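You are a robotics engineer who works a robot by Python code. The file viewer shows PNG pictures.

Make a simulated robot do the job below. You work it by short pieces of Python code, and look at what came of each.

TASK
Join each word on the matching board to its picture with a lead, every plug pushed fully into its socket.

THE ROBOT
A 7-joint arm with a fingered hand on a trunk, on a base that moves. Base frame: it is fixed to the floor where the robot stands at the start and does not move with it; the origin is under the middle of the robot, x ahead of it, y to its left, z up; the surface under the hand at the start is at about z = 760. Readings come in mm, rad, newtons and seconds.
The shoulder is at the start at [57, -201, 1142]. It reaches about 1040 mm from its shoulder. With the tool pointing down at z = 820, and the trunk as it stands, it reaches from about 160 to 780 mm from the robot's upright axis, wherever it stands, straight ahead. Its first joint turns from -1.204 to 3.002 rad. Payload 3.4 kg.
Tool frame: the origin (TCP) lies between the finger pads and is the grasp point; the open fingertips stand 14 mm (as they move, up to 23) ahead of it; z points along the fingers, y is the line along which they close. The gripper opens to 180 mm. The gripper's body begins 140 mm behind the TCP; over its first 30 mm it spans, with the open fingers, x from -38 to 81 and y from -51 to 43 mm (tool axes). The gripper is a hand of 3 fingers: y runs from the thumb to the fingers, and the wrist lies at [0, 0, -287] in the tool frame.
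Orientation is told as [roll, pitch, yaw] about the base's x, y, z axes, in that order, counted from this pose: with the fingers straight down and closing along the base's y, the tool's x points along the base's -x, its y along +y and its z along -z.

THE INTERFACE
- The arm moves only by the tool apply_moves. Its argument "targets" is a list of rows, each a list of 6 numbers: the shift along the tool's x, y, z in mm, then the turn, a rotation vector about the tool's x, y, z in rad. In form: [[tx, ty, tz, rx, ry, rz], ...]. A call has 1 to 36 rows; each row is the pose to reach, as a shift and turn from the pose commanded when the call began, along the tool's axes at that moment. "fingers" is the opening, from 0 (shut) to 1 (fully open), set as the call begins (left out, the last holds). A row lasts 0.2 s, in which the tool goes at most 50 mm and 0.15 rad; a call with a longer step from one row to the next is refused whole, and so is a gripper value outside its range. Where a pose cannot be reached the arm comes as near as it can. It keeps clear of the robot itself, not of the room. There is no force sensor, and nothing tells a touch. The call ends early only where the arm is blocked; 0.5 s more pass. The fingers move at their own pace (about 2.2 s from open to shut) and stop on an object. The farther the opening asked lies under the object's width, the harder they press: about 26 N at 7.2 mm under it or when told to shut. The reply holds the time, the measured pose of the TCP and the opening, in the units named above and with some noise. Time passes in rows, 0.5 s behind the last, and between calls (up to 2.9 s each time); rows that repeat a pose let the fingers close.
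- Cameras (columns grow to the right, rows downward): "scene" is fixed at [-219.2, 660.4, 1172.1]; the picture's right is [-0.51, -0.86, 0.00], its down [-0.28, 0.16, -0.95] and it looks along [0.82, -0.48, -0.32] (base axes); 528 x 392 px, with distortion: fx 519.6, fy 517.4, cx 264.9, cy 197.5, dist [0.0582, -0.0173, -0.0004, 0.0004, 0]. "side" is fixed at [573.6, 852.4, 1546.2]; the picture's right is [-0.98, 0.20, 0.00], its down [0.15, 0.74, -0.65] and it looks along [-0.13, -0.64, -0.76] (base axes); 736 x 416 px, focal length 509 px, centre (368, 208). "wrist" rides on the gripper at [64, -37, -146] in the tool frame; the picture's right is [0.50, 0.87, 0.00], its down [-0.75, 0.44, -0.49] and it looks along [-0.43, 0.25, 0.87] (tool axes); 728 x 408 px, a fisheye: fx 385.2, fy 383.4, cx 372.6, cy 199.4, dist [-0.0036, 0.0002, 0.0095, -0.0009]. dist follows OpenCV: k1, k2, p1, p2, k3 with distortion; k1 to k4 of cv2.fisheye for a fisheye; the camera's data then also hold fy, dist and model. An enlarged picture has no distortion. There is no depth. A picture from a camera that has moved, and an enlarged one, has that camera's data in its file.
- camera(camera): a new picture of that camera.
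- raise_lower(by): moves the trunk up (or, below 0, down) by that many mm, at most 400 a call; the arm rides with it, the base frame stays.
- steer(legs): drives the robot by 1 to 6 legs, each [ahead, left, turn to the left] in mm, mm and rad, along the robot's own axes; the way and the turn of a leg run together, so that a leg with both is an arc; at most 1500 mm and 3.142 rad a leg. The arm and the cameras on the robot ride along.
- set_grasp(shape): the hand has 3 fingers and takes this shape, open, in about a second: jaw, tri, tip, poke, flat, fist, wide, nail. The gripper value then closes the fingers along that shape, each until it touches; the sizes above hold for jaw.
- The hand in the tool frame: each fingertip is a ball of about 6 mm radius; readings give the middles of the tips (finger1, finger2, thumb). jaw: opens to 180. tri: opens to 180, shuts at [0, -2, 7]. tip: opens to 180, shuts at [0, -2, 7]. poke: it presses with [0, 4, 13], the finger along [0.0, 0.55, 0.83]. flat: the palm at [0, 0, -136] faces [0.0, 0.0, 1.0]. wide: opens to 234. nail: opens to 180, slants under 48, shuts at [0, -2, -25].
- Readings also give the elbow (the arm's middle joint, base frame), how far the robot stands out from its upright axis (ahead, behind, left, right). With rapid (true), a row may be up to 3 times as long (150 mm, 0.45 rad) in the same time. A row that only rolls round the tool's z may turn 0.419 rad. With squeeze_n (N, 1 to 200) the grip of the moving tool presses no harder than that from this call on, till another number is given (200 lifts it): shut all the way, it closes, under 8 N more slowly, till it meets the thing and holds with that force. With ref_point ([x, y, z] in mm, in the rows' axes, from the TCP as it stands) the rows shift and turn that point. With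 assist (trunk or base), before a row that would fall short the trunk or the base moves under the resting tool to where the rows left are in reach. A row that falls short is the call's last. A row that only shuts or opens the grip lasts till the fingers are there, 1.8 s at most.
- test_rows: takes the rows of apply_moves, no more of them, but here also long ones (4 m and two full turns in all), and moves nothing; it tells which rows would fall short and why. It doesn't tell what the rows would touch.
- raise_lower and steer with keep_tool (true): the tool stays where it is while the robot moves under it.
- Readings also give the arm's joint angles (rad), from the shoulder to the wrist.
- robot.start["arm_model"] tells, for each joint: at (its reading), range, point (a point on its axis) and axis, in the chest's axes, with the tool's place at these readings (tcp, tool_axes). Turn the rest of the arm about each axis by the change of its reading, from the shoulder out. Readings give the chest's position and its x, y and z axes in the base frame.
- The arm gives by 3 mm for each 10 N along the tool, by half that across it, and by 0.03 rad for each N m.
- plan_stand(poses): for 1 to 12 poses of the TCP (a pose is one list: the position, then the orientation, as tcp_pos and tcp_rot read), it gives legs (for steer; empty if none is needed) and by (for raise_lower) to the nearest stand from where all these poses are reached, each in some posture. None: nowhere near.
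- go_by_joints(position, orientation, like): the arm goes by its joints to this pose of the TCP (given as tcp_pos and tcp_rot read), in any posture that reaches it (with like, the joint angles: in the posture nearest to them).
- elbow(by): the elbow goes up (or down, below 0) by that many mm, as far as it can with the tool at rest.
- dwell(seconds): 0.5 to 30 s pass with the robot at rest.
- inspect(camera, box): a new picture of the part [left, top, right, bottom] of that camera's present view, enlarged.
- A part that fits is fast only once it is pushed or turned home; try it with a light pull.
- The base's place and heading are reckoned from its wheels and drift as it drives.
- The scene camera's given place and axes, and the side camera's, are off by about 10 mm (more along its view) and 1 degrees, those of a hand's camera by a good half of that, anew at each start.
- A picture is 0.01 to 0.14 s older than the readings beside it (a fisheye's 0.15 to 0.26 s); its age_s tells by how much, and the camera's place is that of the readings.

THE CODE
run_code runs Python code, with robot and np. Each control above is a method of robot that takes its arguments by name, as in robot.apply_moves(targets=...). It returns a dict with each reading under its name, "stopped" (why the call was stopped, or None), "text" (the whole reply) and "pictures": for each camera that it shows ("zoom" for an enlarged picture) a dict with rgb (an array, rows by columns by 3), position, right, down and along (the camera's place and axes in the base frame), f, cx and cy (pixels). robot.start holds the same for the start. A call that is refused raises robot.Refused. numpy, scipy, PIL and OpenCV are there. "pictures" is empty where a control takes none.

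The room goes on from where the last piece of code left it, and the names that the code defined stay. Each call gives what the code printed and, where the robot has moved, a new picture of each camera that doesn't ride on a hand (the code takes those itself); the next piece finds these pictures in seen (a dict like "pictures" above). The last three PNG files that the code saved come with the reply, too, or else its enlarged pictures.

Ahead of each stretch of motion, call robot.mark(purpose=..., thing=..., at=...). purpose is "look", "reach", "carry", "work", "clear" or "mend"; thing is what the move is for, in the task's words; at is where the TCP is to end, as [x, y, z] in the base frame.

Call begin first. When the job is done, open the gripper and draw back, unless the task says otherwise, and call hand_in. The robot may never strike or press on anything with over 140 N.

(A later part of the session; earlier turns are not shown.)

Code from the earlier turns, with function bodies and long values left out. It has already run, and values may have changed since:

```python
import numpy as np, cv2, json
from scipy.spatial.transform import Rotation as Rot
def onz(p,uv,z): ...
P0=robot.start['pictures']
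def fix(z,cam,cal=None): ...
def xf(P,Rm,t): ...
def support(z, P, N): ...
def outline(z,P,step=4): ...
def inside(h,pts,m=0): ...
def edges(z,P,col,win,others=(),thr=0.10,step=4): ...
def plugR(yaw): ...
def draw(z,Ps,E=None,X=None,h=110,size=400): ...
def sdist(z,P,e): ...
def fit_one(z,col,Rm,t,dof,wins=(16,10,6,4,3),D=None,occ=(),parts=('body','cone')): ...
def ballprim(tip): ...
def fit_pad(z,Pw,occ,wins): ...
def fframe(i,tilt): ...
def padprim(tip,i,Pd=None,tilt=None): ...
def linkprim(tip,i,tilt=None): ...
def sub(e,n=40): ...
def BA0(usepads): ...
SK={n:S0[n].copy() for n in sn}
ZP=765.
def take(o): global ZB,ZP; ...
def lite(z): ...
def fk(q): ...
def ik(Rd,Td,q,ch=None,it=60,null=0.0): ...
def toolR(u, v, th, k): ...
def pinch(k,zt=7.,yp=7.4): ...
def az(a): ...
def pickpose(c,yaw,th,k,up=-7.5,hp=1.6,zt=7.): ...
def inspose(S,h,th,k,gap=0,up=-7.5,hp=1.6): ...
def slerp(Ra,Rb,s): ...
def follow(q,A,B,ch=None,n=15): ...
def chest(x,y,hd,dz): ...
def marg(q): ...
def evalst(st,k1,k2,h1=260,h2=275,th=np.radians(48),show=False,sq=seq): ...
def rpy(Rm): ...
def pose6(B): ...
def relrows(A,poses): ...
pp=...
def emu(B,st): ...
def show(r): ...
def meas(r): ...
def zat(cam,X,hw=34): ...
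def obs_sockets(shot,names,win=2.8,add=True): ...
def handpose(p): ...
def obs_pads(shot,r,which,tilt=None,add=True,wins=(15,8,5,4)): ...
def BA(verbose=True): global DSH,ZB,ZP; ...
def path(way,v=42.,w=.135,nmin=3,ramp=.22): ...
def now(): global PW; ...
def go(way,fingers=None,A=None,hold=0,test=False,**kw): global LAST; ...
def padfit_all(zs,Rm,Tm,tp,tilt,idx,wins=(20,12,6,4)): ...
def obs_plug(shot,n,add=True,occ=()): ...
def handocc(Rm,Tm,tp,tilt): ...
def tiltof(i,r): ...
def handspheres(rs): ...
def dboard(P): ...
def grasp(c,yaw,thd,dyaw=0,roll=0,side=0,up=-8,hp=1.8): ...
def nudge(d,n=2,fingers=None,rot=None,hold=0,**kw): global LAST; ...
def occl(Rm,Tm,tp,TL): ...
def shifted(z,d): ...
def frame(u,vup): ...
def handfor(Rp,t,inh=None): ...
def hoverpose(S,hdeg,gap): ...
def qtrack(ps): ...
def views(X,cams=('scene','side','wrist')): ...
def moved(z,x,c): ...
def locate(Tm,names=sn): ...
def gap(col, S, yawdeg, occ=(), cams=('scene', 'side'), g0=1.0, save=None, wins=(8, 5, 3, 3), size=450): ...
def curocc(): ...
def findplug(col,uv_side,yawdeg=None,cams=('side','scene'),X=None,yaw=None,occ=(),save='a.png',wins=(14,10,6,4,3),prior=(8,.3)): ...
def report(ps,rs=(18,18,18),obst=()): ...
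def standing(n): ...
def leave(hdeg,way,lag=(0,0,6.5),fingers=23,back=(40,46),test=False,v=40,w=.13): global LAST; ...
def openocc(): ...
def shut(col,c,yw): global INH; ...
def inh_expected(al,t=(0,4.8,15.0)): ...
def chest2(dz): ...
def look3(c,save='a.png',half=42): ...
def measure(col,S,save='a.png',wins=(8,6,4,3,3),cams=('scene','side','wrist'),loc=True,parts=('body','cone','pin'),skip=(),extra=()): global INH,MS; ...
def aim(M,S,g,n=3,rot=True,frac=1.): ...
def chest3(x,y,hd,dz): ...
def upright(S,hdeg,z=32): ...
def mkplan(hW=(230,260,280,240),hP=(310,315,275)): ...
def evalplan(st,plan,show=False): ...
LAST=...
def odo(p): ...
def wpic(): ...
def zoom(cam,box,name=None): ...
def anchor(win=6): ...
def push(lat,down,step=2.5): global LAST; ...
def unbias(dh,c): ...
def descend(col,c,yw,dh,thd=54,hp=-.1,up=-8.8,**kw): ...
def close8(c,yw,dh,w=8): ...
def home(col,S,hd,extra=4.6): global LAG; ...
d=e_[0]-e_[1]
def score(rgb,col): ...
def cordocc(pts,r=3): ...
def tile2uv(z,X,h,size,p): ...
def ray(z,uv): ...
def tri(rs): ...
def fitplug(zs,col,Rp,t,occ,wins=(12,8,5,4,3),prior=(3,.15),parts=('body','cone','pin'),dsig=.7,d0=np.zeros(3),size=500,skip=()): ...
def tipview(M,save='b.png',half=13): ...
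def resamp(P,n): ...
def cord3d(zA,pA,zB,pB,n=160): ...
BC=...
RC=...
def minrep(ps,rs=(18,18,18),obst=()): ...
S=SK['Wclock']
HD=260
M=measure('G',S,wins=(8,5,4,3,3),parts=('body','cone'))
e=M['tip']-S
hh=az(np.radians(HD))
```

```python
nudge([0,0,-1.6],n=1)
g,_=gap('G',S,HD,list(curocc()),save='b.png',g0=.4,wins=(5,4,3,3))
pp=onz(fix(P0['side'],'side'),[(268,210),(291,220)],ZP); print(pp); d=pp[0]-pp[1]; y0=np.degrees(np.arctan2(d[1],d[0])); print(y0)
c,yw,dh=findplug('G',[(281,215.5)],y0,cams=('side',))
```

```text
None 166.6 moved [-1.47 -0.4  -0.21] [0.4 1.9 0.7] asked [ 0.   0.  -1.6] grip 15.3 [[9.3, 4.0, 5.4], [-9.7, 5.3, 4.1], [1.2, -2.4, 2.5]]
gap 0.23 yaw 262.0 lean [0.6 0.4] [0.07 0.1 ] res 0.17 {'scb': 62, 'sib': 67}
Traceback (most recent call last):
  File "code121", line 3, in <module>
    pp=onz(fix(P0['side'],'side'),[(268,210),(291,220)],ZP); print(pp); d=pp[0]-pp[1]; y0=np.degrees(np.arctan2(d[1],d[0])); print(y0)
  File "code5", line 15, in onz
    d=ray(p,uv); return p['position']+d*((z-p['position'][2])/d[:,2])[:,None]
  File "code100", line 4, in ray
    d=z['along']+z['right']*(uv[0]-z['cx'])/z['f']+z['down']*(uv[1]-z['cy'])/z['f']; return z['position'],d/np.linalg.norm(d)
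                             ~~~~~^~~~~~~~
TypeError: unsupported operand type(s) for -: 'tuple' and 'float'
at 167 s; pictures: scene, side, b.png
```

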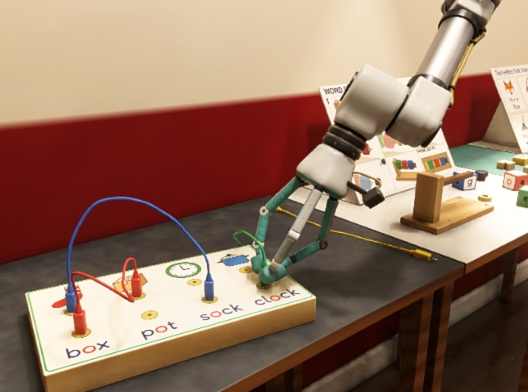

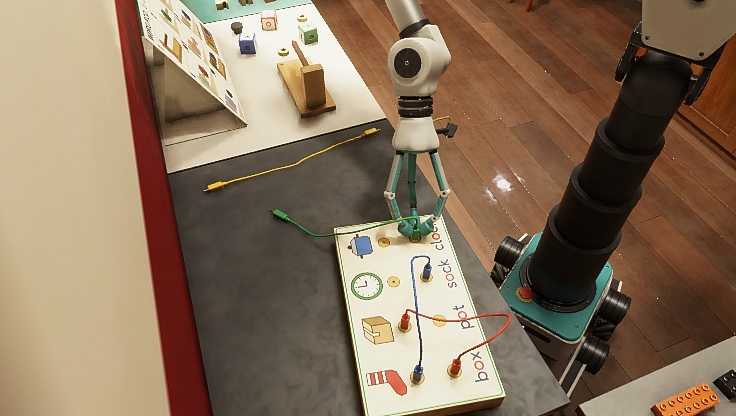

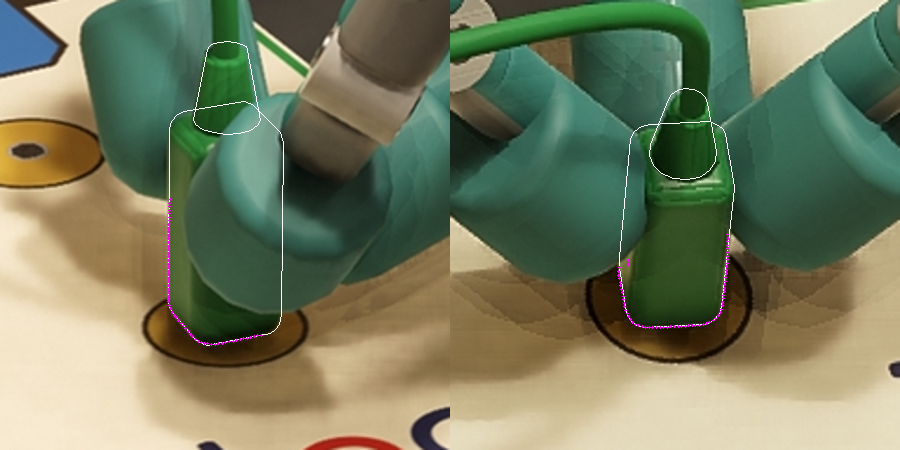

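```python
import linecache,re
src={k:''.join(linecache.getlines(k)) for k in list(linecache.cache) if k.startswith('code')}
ray1,tri1=ray,tri
exec(src['code5'].split("P0=robot.start")[0])
exec(src['code108'].split("zA=fix")[0].replace('ray(','ray1(').replace('tri(','tri1('))
pp=onz(fix(P0['side'],'side'),[(270,210),(291,220)],ZP); print(pp); d=pp[0]-pp[1]; y0=np.degrees(np.arctan2(d[1],d[0])); print(y0)
c,yw,dh=findplug('G',[(281,215.5)],y0,cams=('side',))
```

```text
[[635.096 156.393 766.706]
 [596.192 191.101 766.706]]
-41.73697352708229
plug [615.8 175.8 766.7] yaw -44.7 hand shift [0. 0. 0.] res 0.51 {'sib': 94, 'sip': 27, 'sic': 23}
at 167 s; pictures: a.png
```

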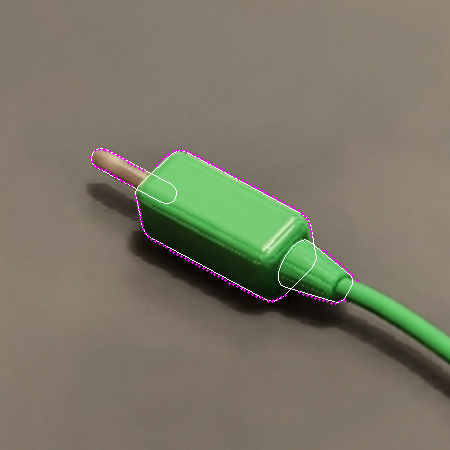

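```python
G=grasp(c,yw,54,hp=-.1,up=-8.8); pre=(G[0],G[1]+[0,0,22]-4*az(yw))
OB=[('blue',cordocc(BC,2)),('red',cordocc(RC,2)),('plugs',np.vstack([standing(n) for n in ('Wbox','Pbox','Wsock','Psock')])),('Wclock',standing('Wclock'))]
report([G],obst=OB)
A=now(); print(np.degrees(Rot.from_matrix(G[0]@A[0].T).as_rotvec()).round(0))
way=[(slerp(A[0],pre[0],.2),np.array([420,215,885.])),(slerp(A[0],pre[0],.65),np.array([545,170,870.])),(pre[0],pre[1]+[0,0,22]),pre]
ps=leave(HD,way,lag=(0,0,4.5),back=(40,46),test=True)
minrep(ps,obst=OB); qtrack(ps)
```

```text
[609. 183. 777.] board 23 table -1 blue 34 red 106 plugs 70 Wclock 67
[-84. -28.  42.]
NOT MOVED 20 every row is in reach
fingertips at the last pose, as now bent (base frame): [[601.0, 177.0, 793.0], [614.0, 191.0, 793.0], [609.0, 182.0, 799.0]]
board [1, 3, 10, 28, 56, 73, 78, 81, 85, 89, 91, 94, 96, 97, 94, 89, 82, 63, 48, 42]
table [41, 44, 50, 68, 92, 101, 106, 108, 109, 105, 101, 97, 93, 89, 84, 78, 70, 52, 29, 21]
blue [79, 80, 84, 97, 127, 146, 159, 168, 180, 194, 203, 209, 200, 186, 171, 139, 104, 65, 46, 42]
red [169, 170, 175, 190, 218, 233, 242, 249, 256, 265, 273, 272, 269, 254, 237, 218, 182, 142, 122, 117]
plugs [70, 72, 77, 95, 127, 146, 160, 170, 181, 195, 207, 213, 216, 210, 196, 180, 157, 116, 92, 85]
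Wclock [1, 1, 2, 15, 47, 64, 79, 92, 103, 119, 136, 143, 147, 149, 151, 141, 128, 110, 91, 85]
q end [ 1.05  0.83 -1.98  1.68  0.62 -1.75 -0.37] min margin 0.04 elbow [ 442.   57. 1188.] wrist [441. 349. 967.]
at 167 s; pictures: scene, side
```

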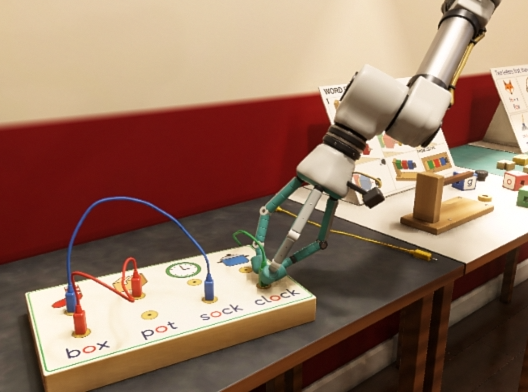

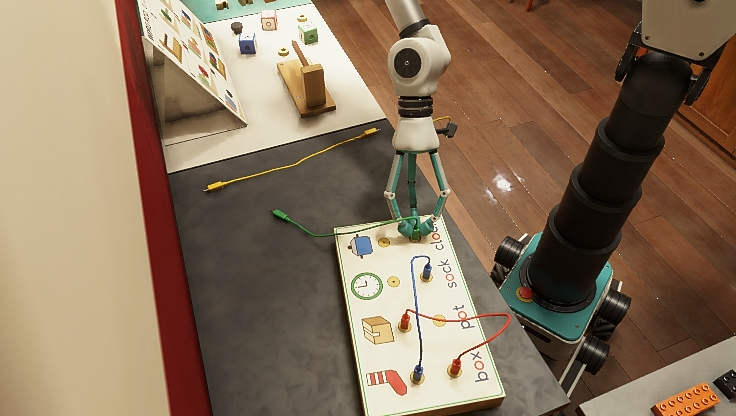

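```python
robot.mark(purpose='reach',thing='second plug of the green lead',at=[float(v) for v in G[1]])
ps=leave(HD,way,lag=(0,0,4.5),back=(40,46))
gap('G',SK['Wclock'],HD,save='b.png',g0=.5,wins=(5,4,3,3))
c,yw,dh=findplug('G',None,X=c,yaw=yw,cams=('side','scene','wrist'),occ=openocc(),wins=(12,8,6,4,3))
```

```text
{'stopped': None, 'time': 171.2, 'tcp_pos': [606.4, 184.5, 800.6], 'tcp_rot': [-0.947, 0.008, 0.789], 'grip_width': 22.3, 'fingertips': [[15.2, 8.6, 6.2], [-15.7, 9.4, 7.5], [-0.7, -18.7, 6.6]], 'joint angles': [1.105, 0.829, -2.051, 1.698, 0.653, -1.738, -0.34], 'elbow': [442.8, 67.2, 1202.6], 'robot x, y, heading': [-67.3, 233.5, 0.74], 'chest position': [-57.4, 229.8, 1341.8]}
rows 20 off aim [ 1.68 -0.91  1.39] [-11.    2.4  -2.8]
gap 0.39 yaw 256.0 lean [0.3 0.6] [-0.22  0.3 ] res 0.35 {'scb': 155, 'scc': 36, 'sib': 139, 'sic': 18}
plug [615.8 175.6 766.7] yaw -44.8 hand shift [-0.56 -0.13  0.82] res 0.46 {'sib': 52, 'sip': 28, 'sic': 23, 'scb': 61, 'scc': 1, 'wrb': 64, 'wrp': 23, 'wrc': 26}
at 171 s; pictures: scene, side, b.png, a.png
```

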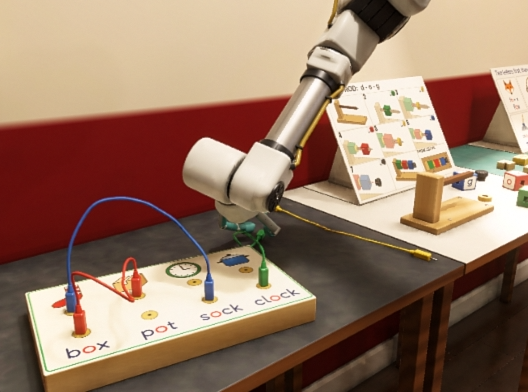

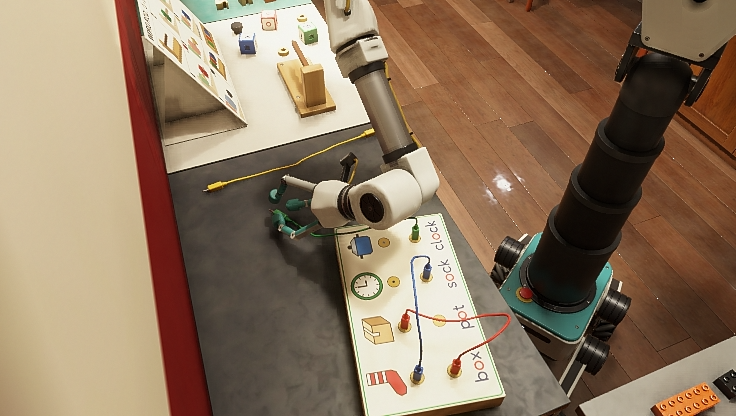

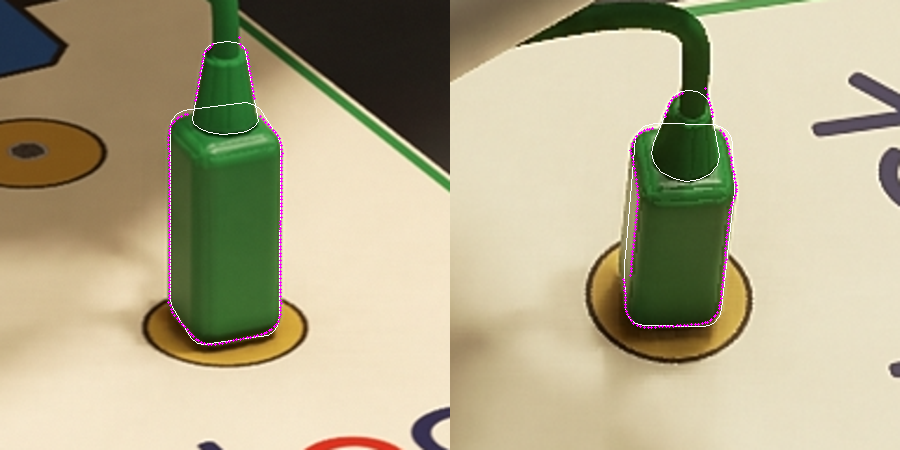

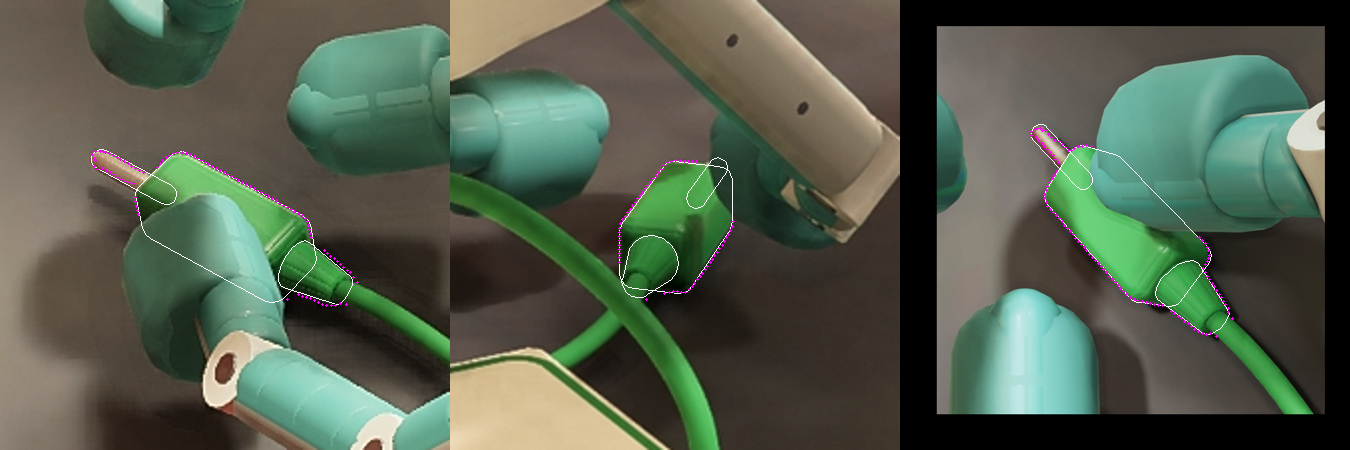

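```python
c,yw,dh,tp=descend('G',c,yw,dh)
```

```text
{'stopped': None, 'time': 172.9, 'tcp_pos': [606.5, 183.7, 777.2], 'tcp_rot': [-0.943, 0.0, 0.791], 'grip_width': 22.8, 'fingertips': [[15.3, 8.2, 7.0], [-14.9, 7.8, 6.5], [-0.7, -18.7, 6.6]], 'joint angles': [1.077, 0.799, -2.07, 1.639, 0.646, -1.689, -0.318], 'elbow': [441.0, 75.1, 1192.4], 'robot x, y, heading': [-67.4, 233.5, 0.74], 'chest position': [-59.0, 230.0, 1342.0]}
rows 6 off aim [-0.32  0.42 -0.34] [-1.8  1.1 -0.3]
plug [615.8 175.7 766.7] yaw -44.4 hand shift [-1.04 -0.13  0.06] res 0.44 {'sib': 52, 'sip': 16, 'sic': 23, 'scb': 31, 'scc': 1, 'wrb': 75, 'wrp': 7, 'wrc': 24}
tips in plug frame
 [[ -9.8 -15.5  -1.9]
 [ -9.8  14.7  -1.4]
 [  5.8   0.4  20.1]]
at 173 s; pictures: scene, side, a.png
```

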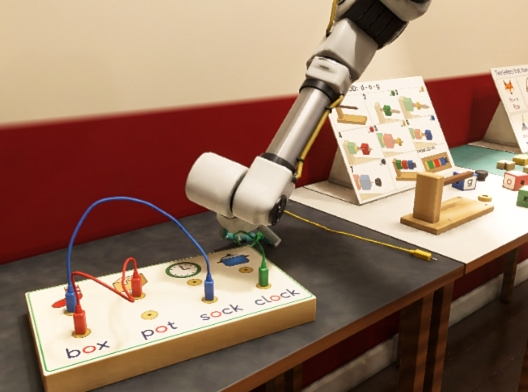

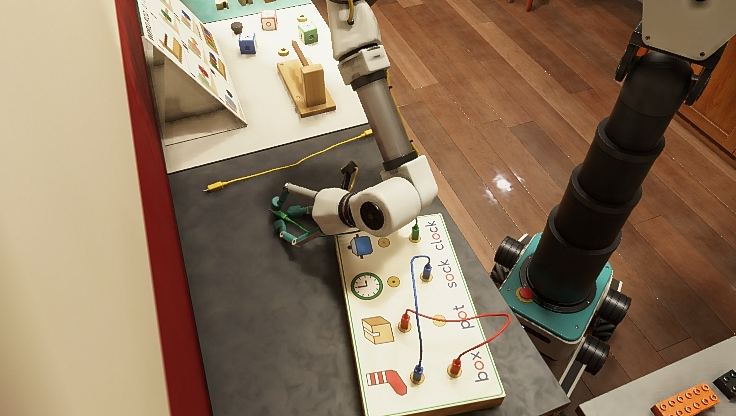

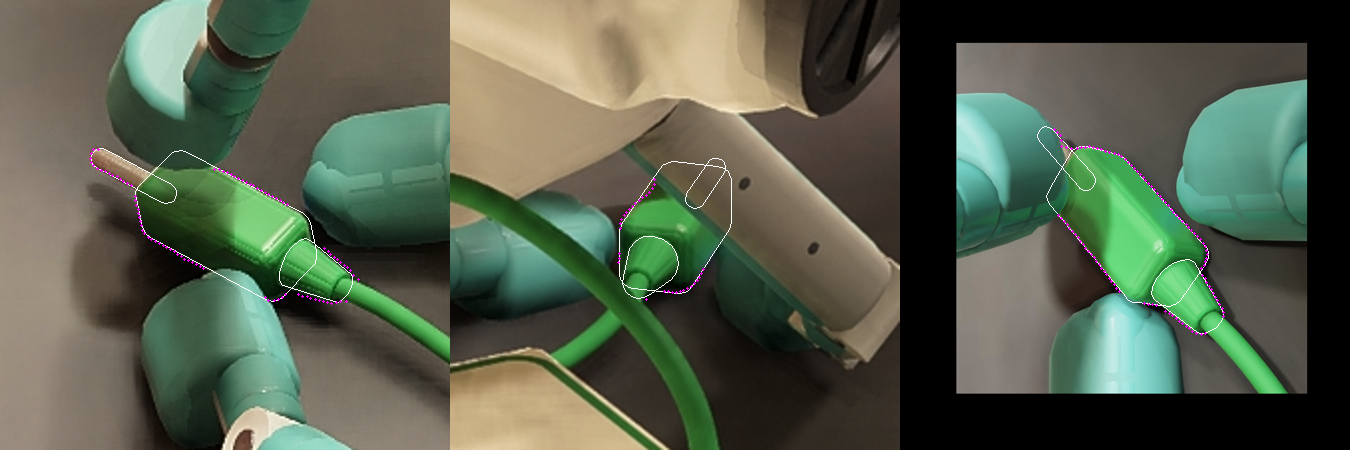

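```python
B=nudge(.9*az(yw),n=1,fingers=8.2)
A=now(); INH=inh_expected(34,(0,2,14.3))
M=measure('G',None,loc=False,wins=(10,8,6,4,3),cams=('side','wrist'))
print('plug centre',(M['t']-c).round(2),'axis',M['Rp'][:,0].round(3)); print(INH[1]); print(((np.array(LAST['fingertips'])-INH[1])@INH[0]).round(1))
S=SK['Pclock']; INH0=INH; INH=inh_expected(32.5,(0,3.0,14.5))
for hd in (310,320,330,345):
    H=hoverpose(S,hd,9); Hs=hoverpose(S,hd,-14); print(hd); report([H,Hs],obst=OB)
HD=320; H=hoverpose(S,HD,9)
way=[(A[0],A[1]+[0,0,28]),(slerp(A[0],H[0],.6),np.array([530,290,882.])),(H[0],H[1]+[0,0,24]),H]
ps=go(way,test=True); minrep(ps,rs=(11,11,8),obst=OB); qtrack(ps)
```

```text
None 174.3 moved [-0.23 -1.21  0.19] [-0.5 -1.6 -0.5] asked [ 0.64 -0.63  0.  ] grip 13.5 [[10.5, 4.0, 6.1], [-10.1, 3.1, 6.2], [-0.2, -5.0, 3.4]]
fit res 0.23 hand shift [-0.01  0.35 -0.29] {'sib': 22, 'sic': 15, 'sip': 28, 'wrb': 27, 'wrc': 23, 'wrp': 11}
in-hand change [ 0.3  -1.83  0.11] [-1.1 -0.3  1.3] alpha 32.9
plug centre [-0.15 -1.49  1.44] axis [ 0.702 -0.71  -0.052]
[ 0.297  0.167 14.407]
[[ -9.  -10.2   1.5]
 [ -8.6  10.4   1.8]
 [ -6.4   0.7  10.3]]
310
[443. 385. 849.] board 27 table 67 blue 32 red 65 plugs 36 Wclock 63
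[443. 385. 826.] board 4 table 44 blue 32 red 60 plugs 31 Wclock 54
320
[444. 386. 849.] board 27 table 67 blue 37 red 60 plugs 40 Wclock 62
[444. 386. 826.] board 4 table 44 blue 38 red 53 plugs 34 Wclock 55
330
[445. 388. 849.] board 27 table 67 blue 41 red 55 plugs 42 Wclock 63
[445. 388. 826.] board 4 table 44 blue 44 red 48 plugs 37 Wclock 57
345
[446. 390. 849.] board 27 table 67 blue 36 red 49 plugs 46 Wclock 67
[446. 390. 826.] board 4 table 44 blue 43 red 41 plugs 41 Wclock 61
NOT MOVED 16 every row is in reach
fingertips at the last pose, as now bent (base frame): [[432.0, 382.0, 846.0], [445.0, 397.0, 846.0], [445.0, 384.0, 843.0]]
board [31, 51, 70, 72, 72, 70, 68, 68, 68, 69, 67, 65, 63, 59, 40, 32]
table [10, 34, 64, 80, 90, 97, 103, 106, 108, 108, 107, 106, 103, 99, 80, 72]
blue [37, 50, 86, 120, 139, 145, 151, 149, 142, 136, 119, 95, 68, 43, 39, 39]
red [110, 126, 165, 193, 201, 200, 194, 189, 181, 168, 150, 128, 104, 77, 65, 62]
plugs [76, 96, 144, 165, 177, 187, 182, 177, 165, 153, 136, 112, 83, 55, 45, 44]
Wclock [74, 94, 122, 139, 141, 138, 136, 133, 125, 116, 104, 91, 81, 78, 68, 65]
q end [ 1.09  1.1  -1.52  1.78  1.82 -0.98 -1.23] min margin 0.27 elbow [ 444.  -25. 1246.] wrist [ 562.  287. 1091.]
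at 174 s; pictures: scene, side, a.png
```

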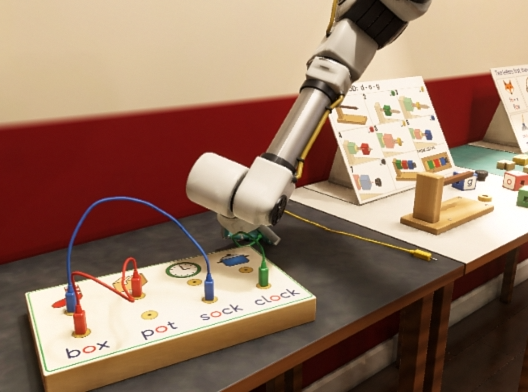

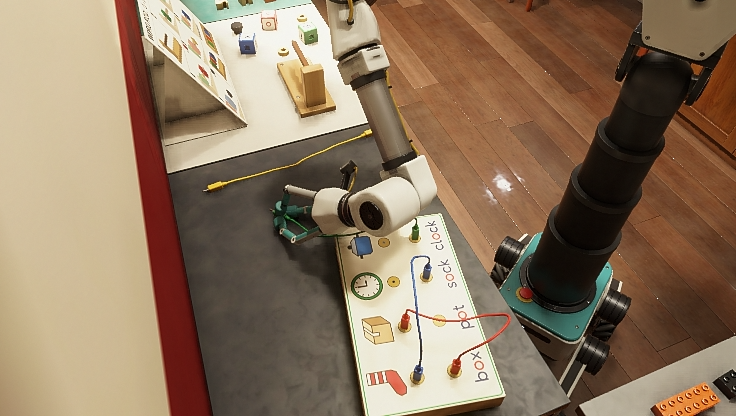

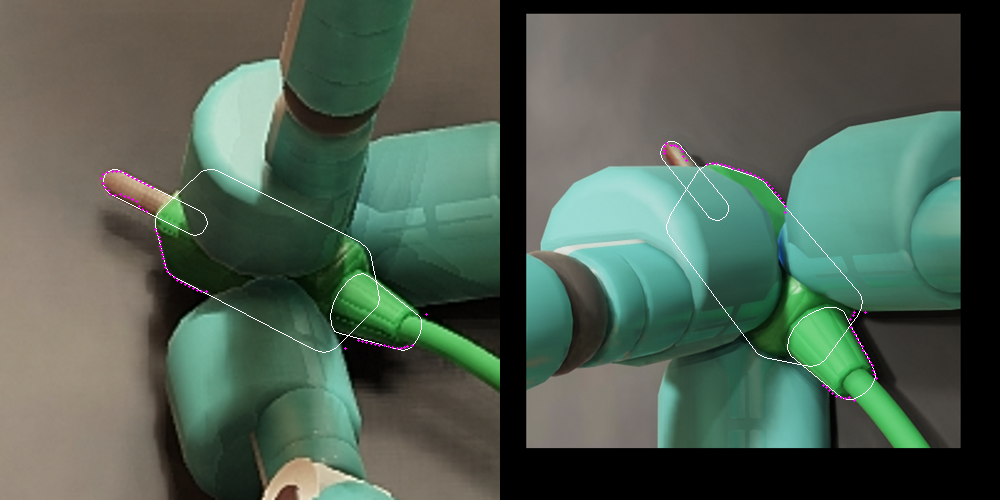

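```python
INH=inh_expected(31.5,(0.1,1.5,14.8))
HD=335; H=hoverpose(S,HD,9)
way=[(A[0],A[1]+[0,0,28]),(slerp(A[0],H[0],.6),np.array([535,295,882.])),(H[0],H[1]+[0,0,24]),H]
ps=path([A]+way); minrep(ps,rs=(11,11,8),obst=OB); qtrack(ps)
robot.mark(purpose='carry',thing='green lead plug to the socket of the clock picture',at=[float(v) for v in H[1]])
ps=go(way); OFF=now()[1]-H[1]
M=measure('G',S,wins=(12,8,6,4,3,3)); tipview(M)
```

```text
board [31, 51, 70, 73, 73, 72, 70, 69, 69, 68, 67, 66, 64, 60, 41, 33]
table [10, 34, 64, 80, 90, 97, 102, 105, 107, 108, 107, 106, 104, 100, 81, 73]
blue [37, 51, 86, 119, 137, 142, 148, 142, 134, 126, 113, 88, 60, 33, 37, 41]
red [111, 126, 164, 191, 199, 195, 187, 181, 175, 161, 143, 120, 96, 71, 58, 54]
plugs [76, 96, 144, 165, 176, 187, 187, 181, 171, 159, 141, 116, 86, 57, 48, 46]
Wclock [74, 94, 122, 139, 144, 142, 142, 140, 132, 123, 112, 98, 87, 80, 70, 67]
q end [ 1.14  1.   -1.53  1.66  1.87 -1.16 -1.47] min margin 0.27 elbow [ 453.   13. 1241.] wrist [ 580.  326. 1095.]
{'stopped': None, 'time': 178.3, 'tcp_pos': [442.8, 388.1, 850.3], 'tcp_rot': [0.548, -0.008, 1.137], 'grip_width': 11.9, 'fingertips': [[10.3, 5.9, 6.2], [-10.2, 3.4, 6.3], [0.5, -3.3, 3.8]], 'joint angles': [1.196, 1.009, -1.609, 1.684, 1.894, -1.112, -1.471], 'elbow': [452.7, 15.7, 1255.5], 'robot x, y, heading': [-67.3, 233.5, 0.74], 'chest position': [-58.5, 227.7, 1342.7]}
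rows 16 off aim [0.09 1.   0.06] [ 5.5 -3.2  3. ]
located on [('Pbox', [0.9, -1.4]), ('Pclock', [1.0, -0.4])] shift [-0.19 -0.61  1.36] [ 1.2  0.1 -1.8] res 0.3
fit res 0.39 hand shift [ 0.09 -0.32 -0.44] {'scb': 56, 'scp': 34, 'sib': 18, 'wrb': 7, 'wrc': 22, 'wrp': 10}
in-hand change [-0.17  0.06  1.88] [-1.5  2.1 -2.1] alpha 30.0
tip - socket [-1.61  0.93  8.43] axis [-0.026  0.006 -1.   ]
at 178 s; pictures: scene, side, a.png, b.png
```

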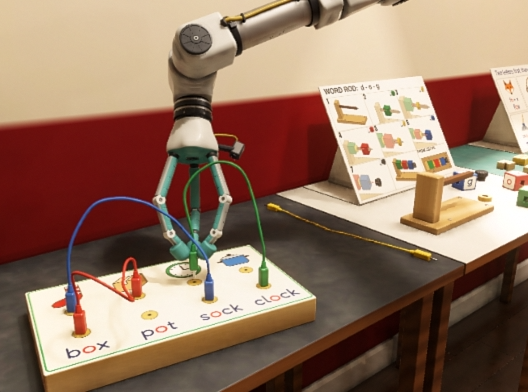

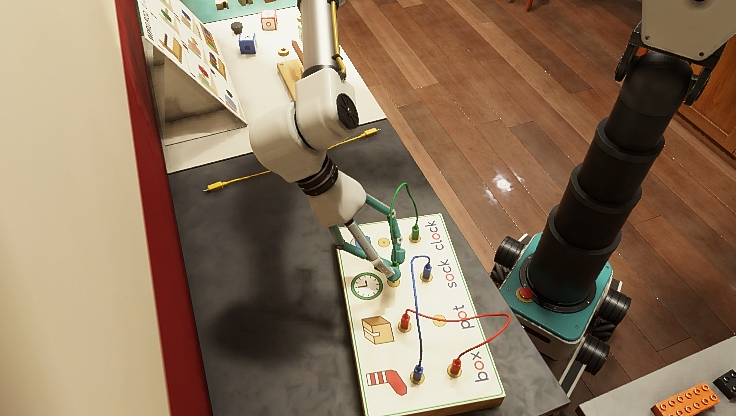

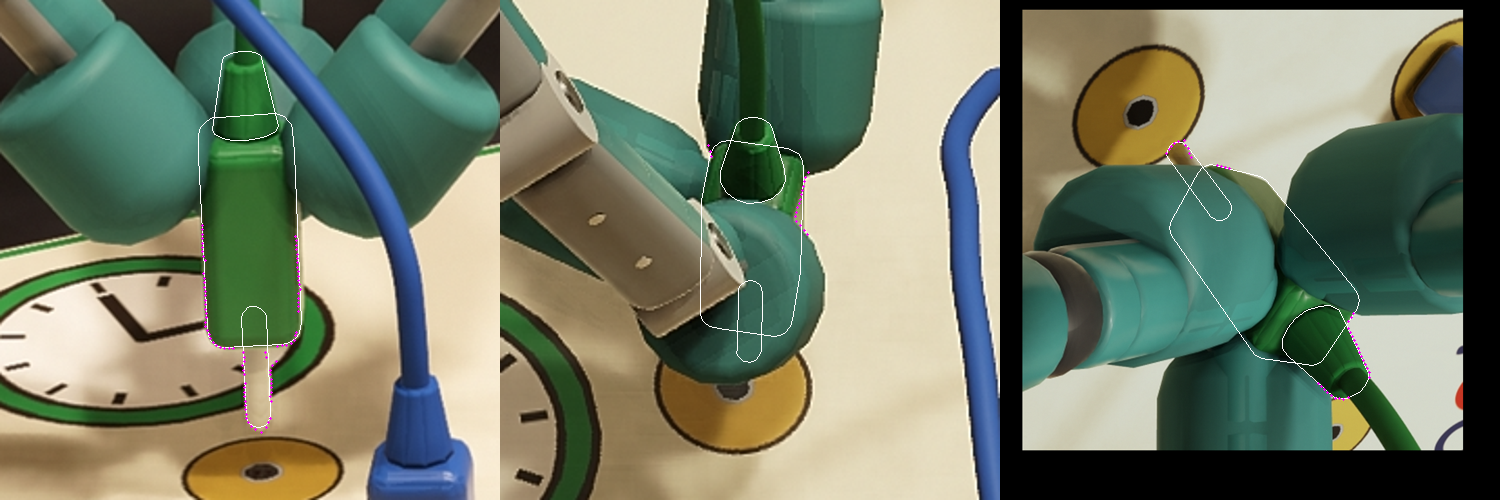

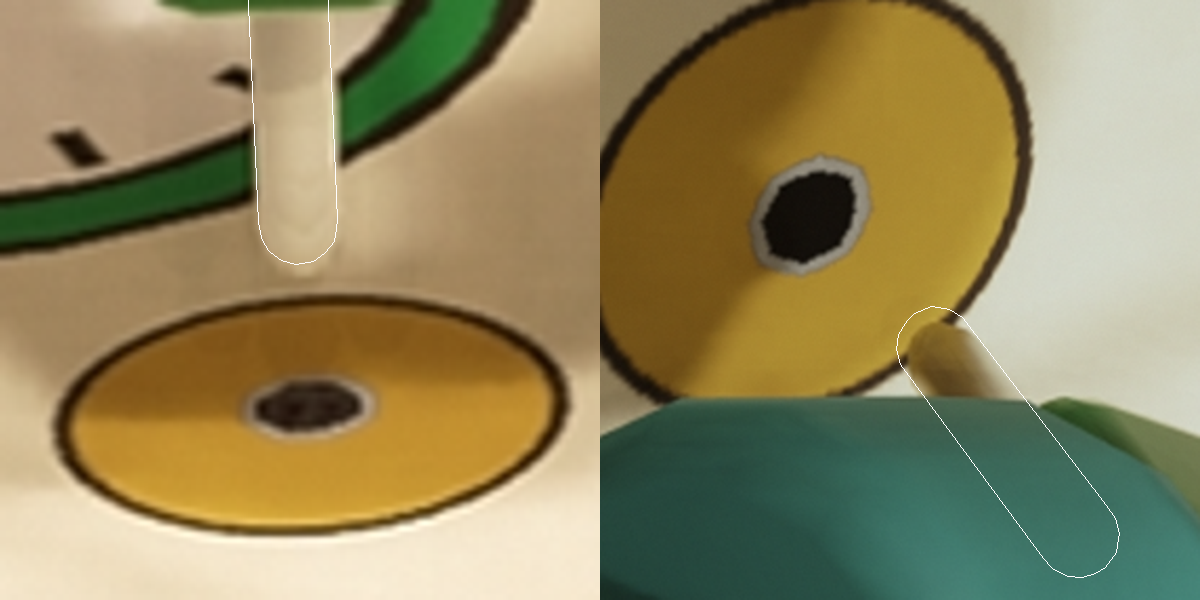

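```python
def tipobs(M,ps,half=13):
    out=[]
    for cam,z in M['zs']:
        if cam in ps:
            h=int(half*z['f']/((M['tip']-z['position'])@z['along']))
            out.append(ray1(z,tile2uv(z,M['tip']+[0,0,-2],h,600,ps[cam])))
    if len(out)>1:
        X,res=tri1(out); print('tip centre - socket',(X-S).round(2),res)
    return out
TIPOBS=tipobs(M,dict(scene=(298,235),wrist=(345,357)))
M=measure('G',S,wins=(5,4,3,3),skip=('sib',)); TIPOBS=None; tipview(M)
```

```text
tip centre - socket [-2.18  1.38 10.06] [np.float64(0.17), np.float64(0.17)]
located on [('Pbox', [0.9, -1.4]), ('Pclock', [1.0, -0.4])] shift [-0.19 -0.61  1.36] [ 1.2  0.1 -1.8] res 0.3
fit res 0.33 hand shift [-0.11 -0.27 -0.19] {'scb': 58, 'scp': 33, 'wrb': 6, 'wrc': 23, 'wrp': 9}
in-hand change [-0.11  0.22  0.41] [-0.   0.1  0. ] alpha 30.0
tip - socket [-2.15  1.22  8.44] axis [-0.028  0.005 -1.   ]
at 178 s; pictures: a.png, b.png
```

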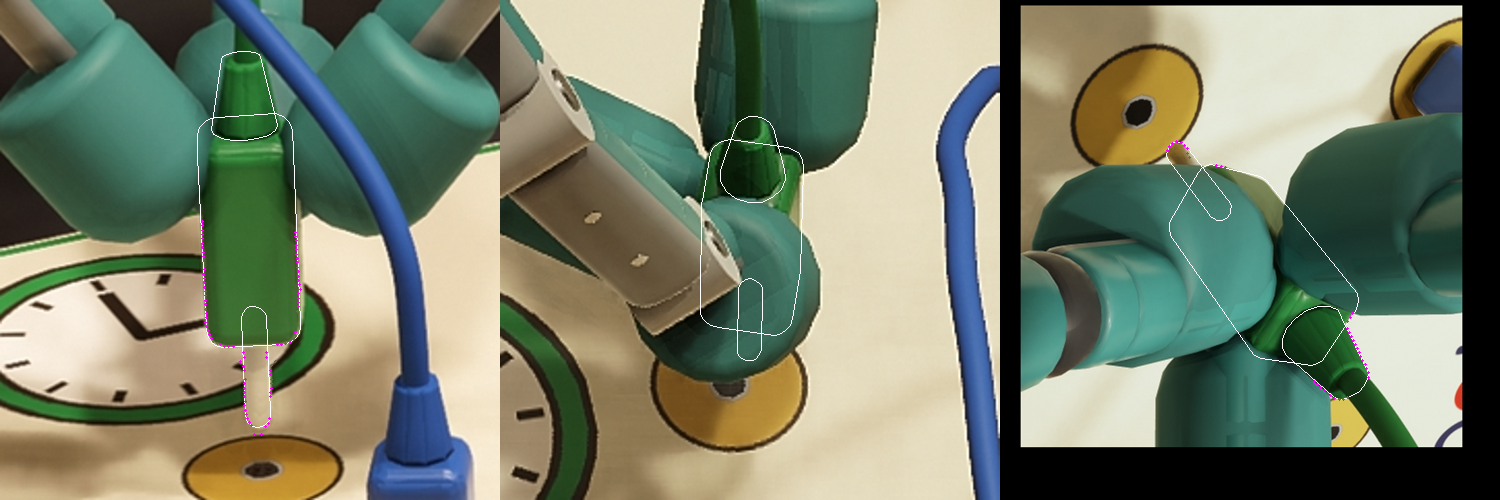

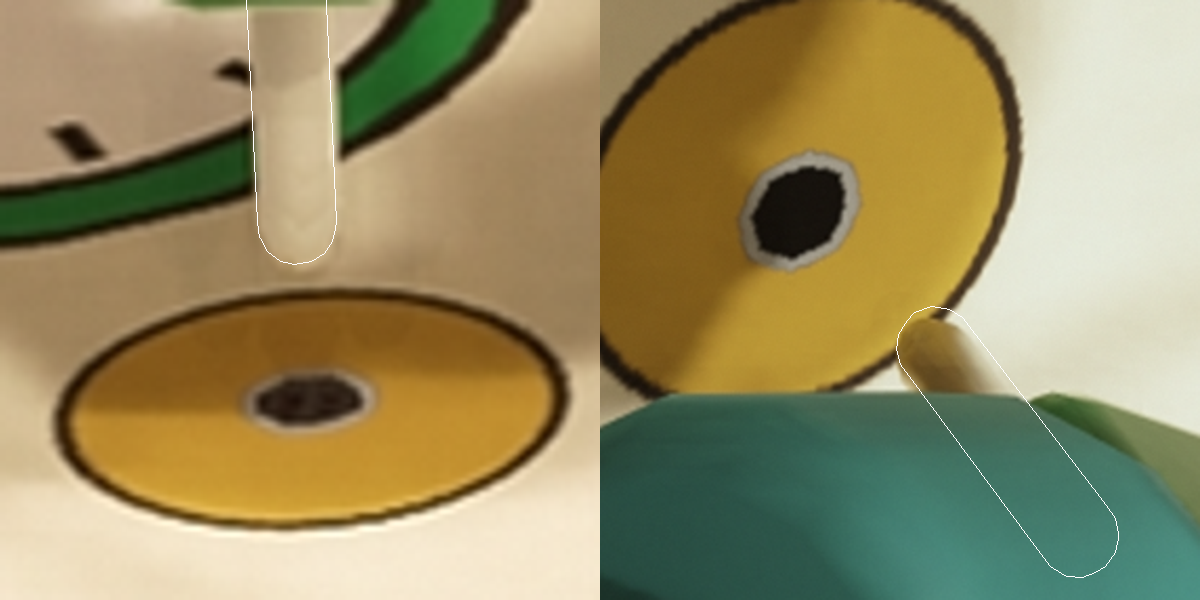

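```python
robot.mark(purpose='work',thing='green lead plug into the socket of the clock picture',at=[float(v) for v in M['Th']+[1.5,-1,-22.5]])
aim(M,S+.5*OFF*np.array([1,1,.5])+.3*az(np.radians(HD)),1.9)
M=measure('G',S,wins=(6,4,3,3),skip=('sib',)); tipview(M)
```

```text
None 179.4 moved [ 2.14 -1.83 -6.25] [ -7.4 -27.3   0.6] asked [ 1.29 -0.62 -6.24] grip 12.0 [[10.3, 5.9, 6.2], [-10.4, 5.0, 6.2], [0.1, -4.9, 5.4]]
located on [('Pclock', [1.7, -1.3])] shift [-1.1   0.55  1.  ] [ 0.2  0.5 -0. ] res 0.1
fit res 0.21 hand shift [-0.07 -0.13 -0.03] {'scb': 56, 'scp': 30, 'wrb': 10, 'wrc': 19, 'wrp': 4}
in-hand change [ 0.25 -0.16 -0.65] [-1.1 -0.4  0.2] alpha 28.8
tip - socket [0.12 0.23 2.17] axis [-0.016  0.009 -1.   ]
at 179 s; pictures: scene, side, a.png, b.png
```

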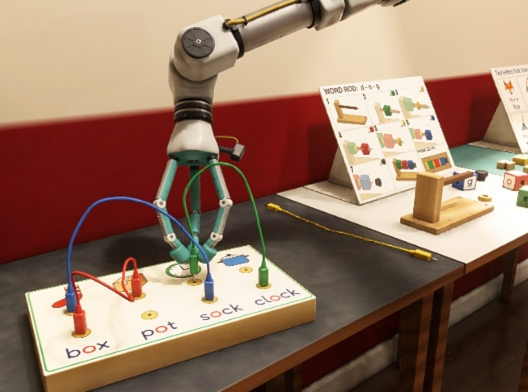

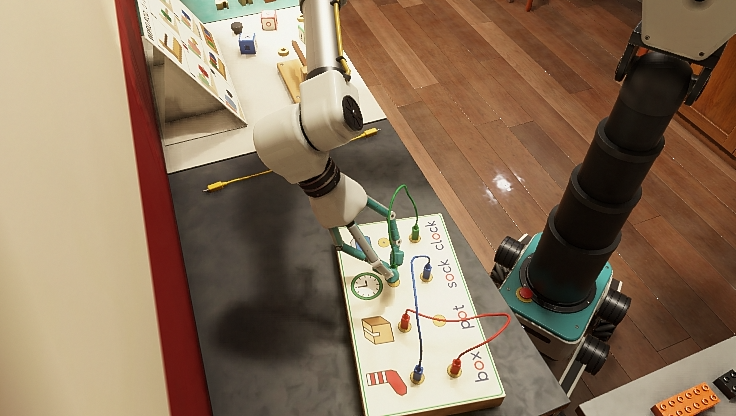

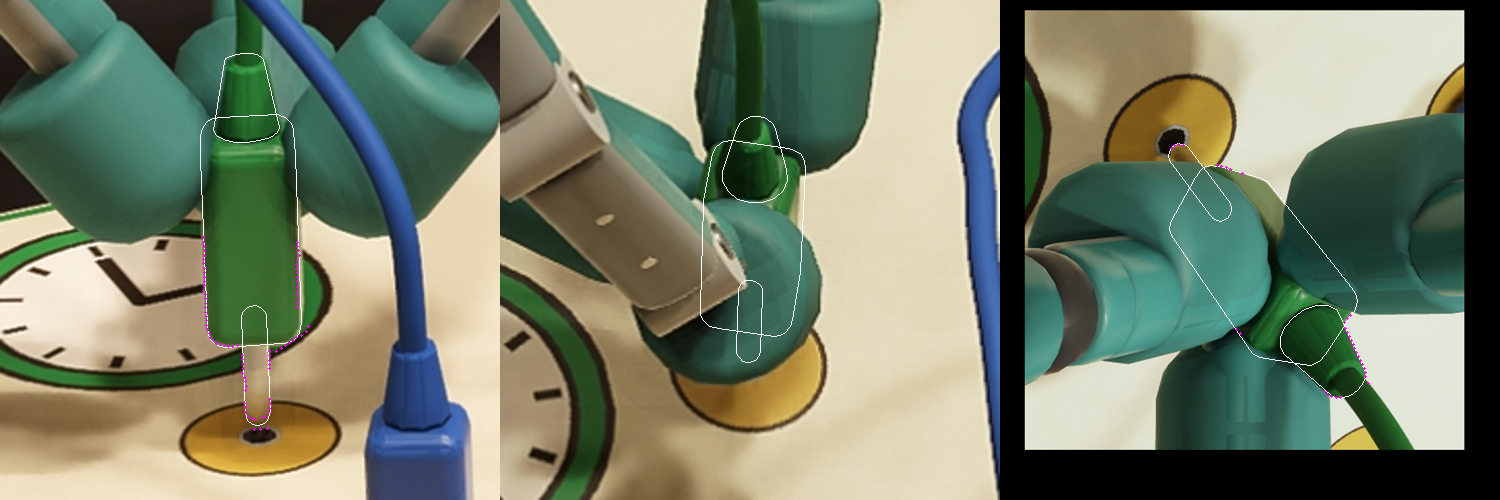

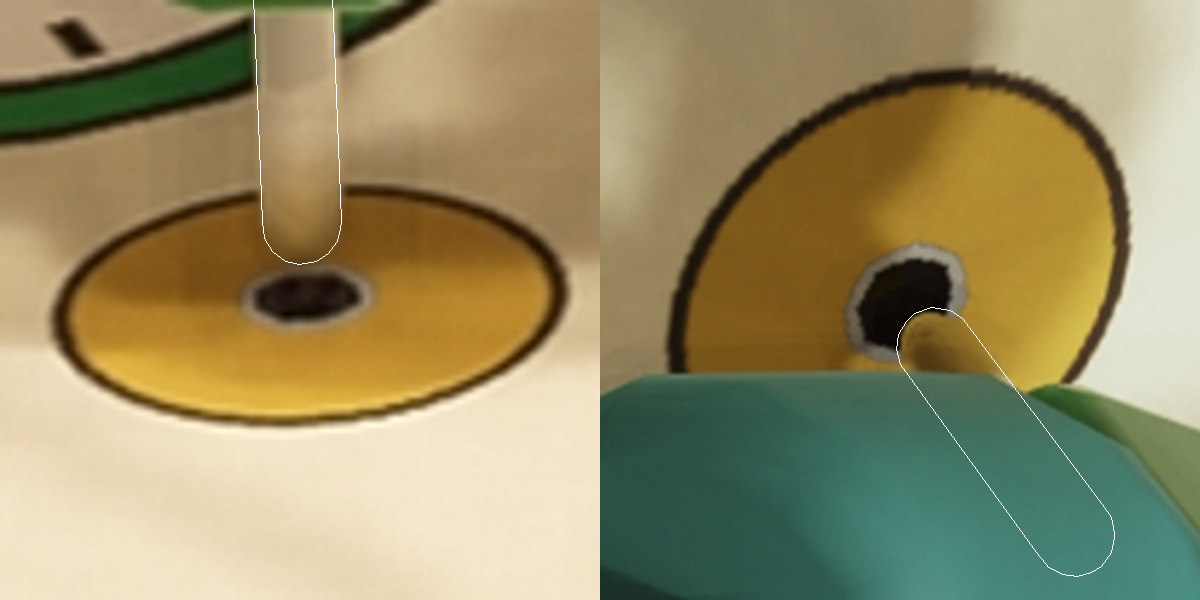

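```python
push(np.array([.1,-.3]),9)
M=measure('G',S,wins=(8,5,4,3,3),parts=('body','cone'),skip=('sib',))
```

```text
None 180.7 moved [-0.22  0.92 -7.71] asked [ 0.1 -0.3 -9. ] grip 11.3 [[10.3, 5.9, 6.2], [-10.4, 5.0, 6.2], [0.1, -4.9, 5.4]]
located on [('Wpot', [0.9, -1.4]), ('Pclock', [0.5, -0.3])] shift [ 0.09 -0.44  0.82] [ 1.8  1.3 -2.4] res 0.3
fit res 0.12 hand shift [-0.02 -0.05 -0.03] {'scb': 57, 'wrb': 13, 'wrc': 18}
in-hand change [-0.01  0.69 -0.14] [-0.1  1.2  0.1] alpha 28.8
tip - socket [ 0.29  0.14 -5.21] axis [-0.028 -0.005 -1.   ]
at 181 s; pictures: scene, side, a.png
```

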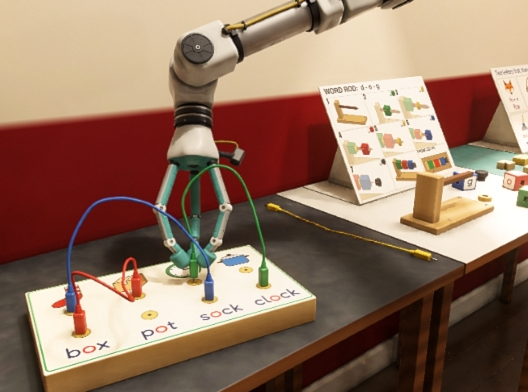

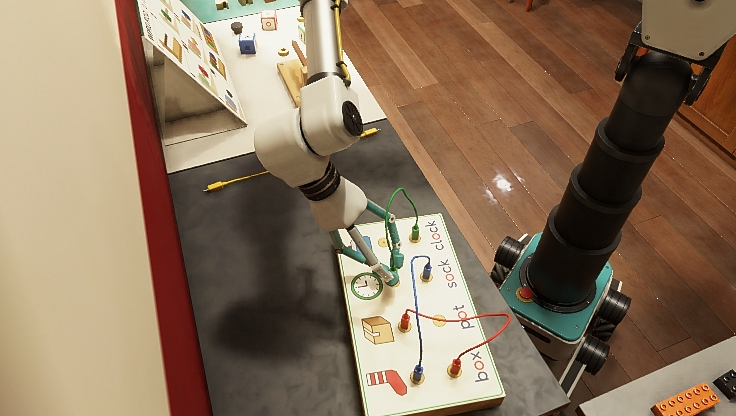

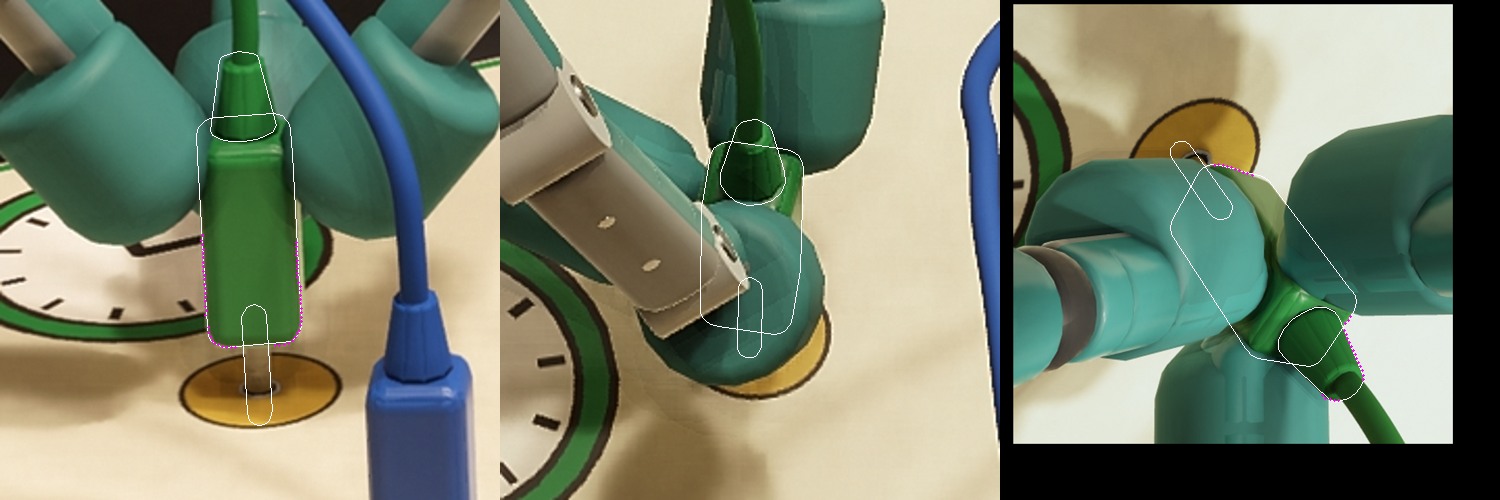

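```python
e=M['tip']-S; hh=az(np.radians(HD))
nudge(-.8*hh*np.array([1,1,0])-[0,0,14+e[2]+4.2],n=5)
g,_=gap('G',S,HD,list(curocc()),save='b.png',g0=.8,wins=(5,4,3,3))
```

```text
None 182.4 moved [ -0.48   0.63 -10.88] [ 1.1  0.1 -0.3] asked [ -0.73   0.34 -12.99] grip 12.3 [[9.9, 5.1, 4.8], [-9.9, 6.4, 5.8], [0.5, -3.6, 4.8]]
gap 0.58 yaw 338.0 lean [-2.3  1. ] [0.25 0.47] res 0.27 {'scb': 70, 'sib': 21}
at 182 s; pictures: scene, side, b.png
```

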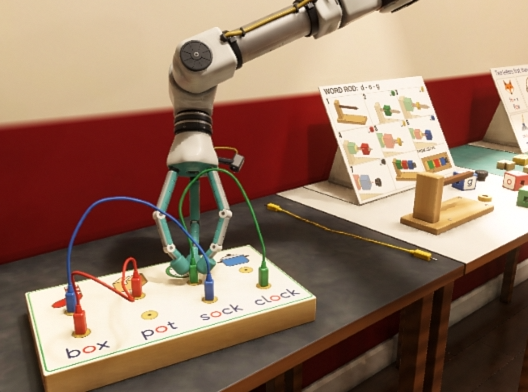

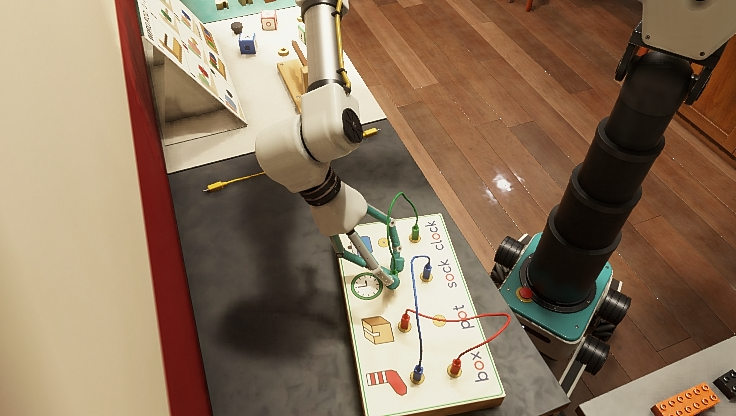

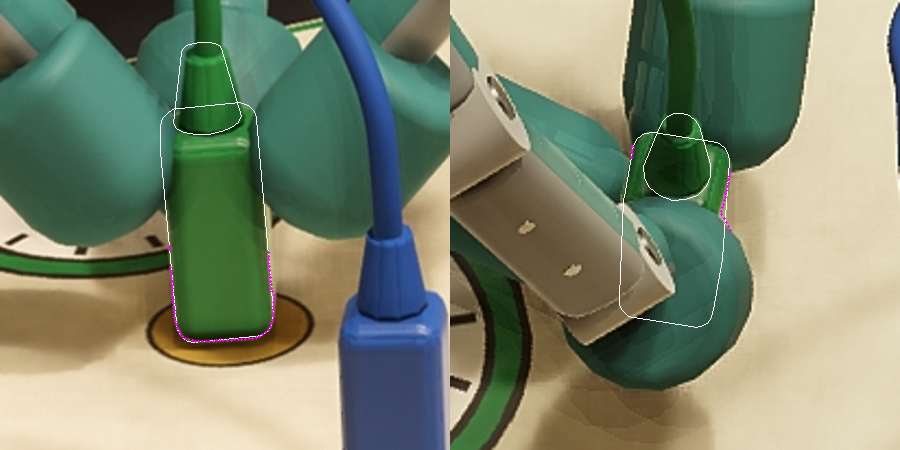

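```python
nudge([0,0,-1.8],n=1)
g,_=gap('G',S,HD,list(curocc()),save='c.png',g0=.5,wins=(5,4,3,3))
zA=fix(zoom('scene',[130,150,330,330],'a.png'),'scene'); zB=fix(zoom('side',[340,170,480,310],'b.png'),'side')
```

```text
None 183.2 moved [-0.87 -0.73  0.54] [1.2 1.7 0.9] asked [ 0.   0.  -1.8] grip 13.0 [[9.9, 6.2, 5.5], [-9.3, 6.0, 4.3], [0.5, -3.6, 4.8]]
gap 0.48 yaw 338.0 lean [-1.3  0.7] [0.29 0.56] res 0.31 {'scb': 72, 'sib': 19}
at 183 s; pictures: scene, side, c.png, a.png, b.png
```

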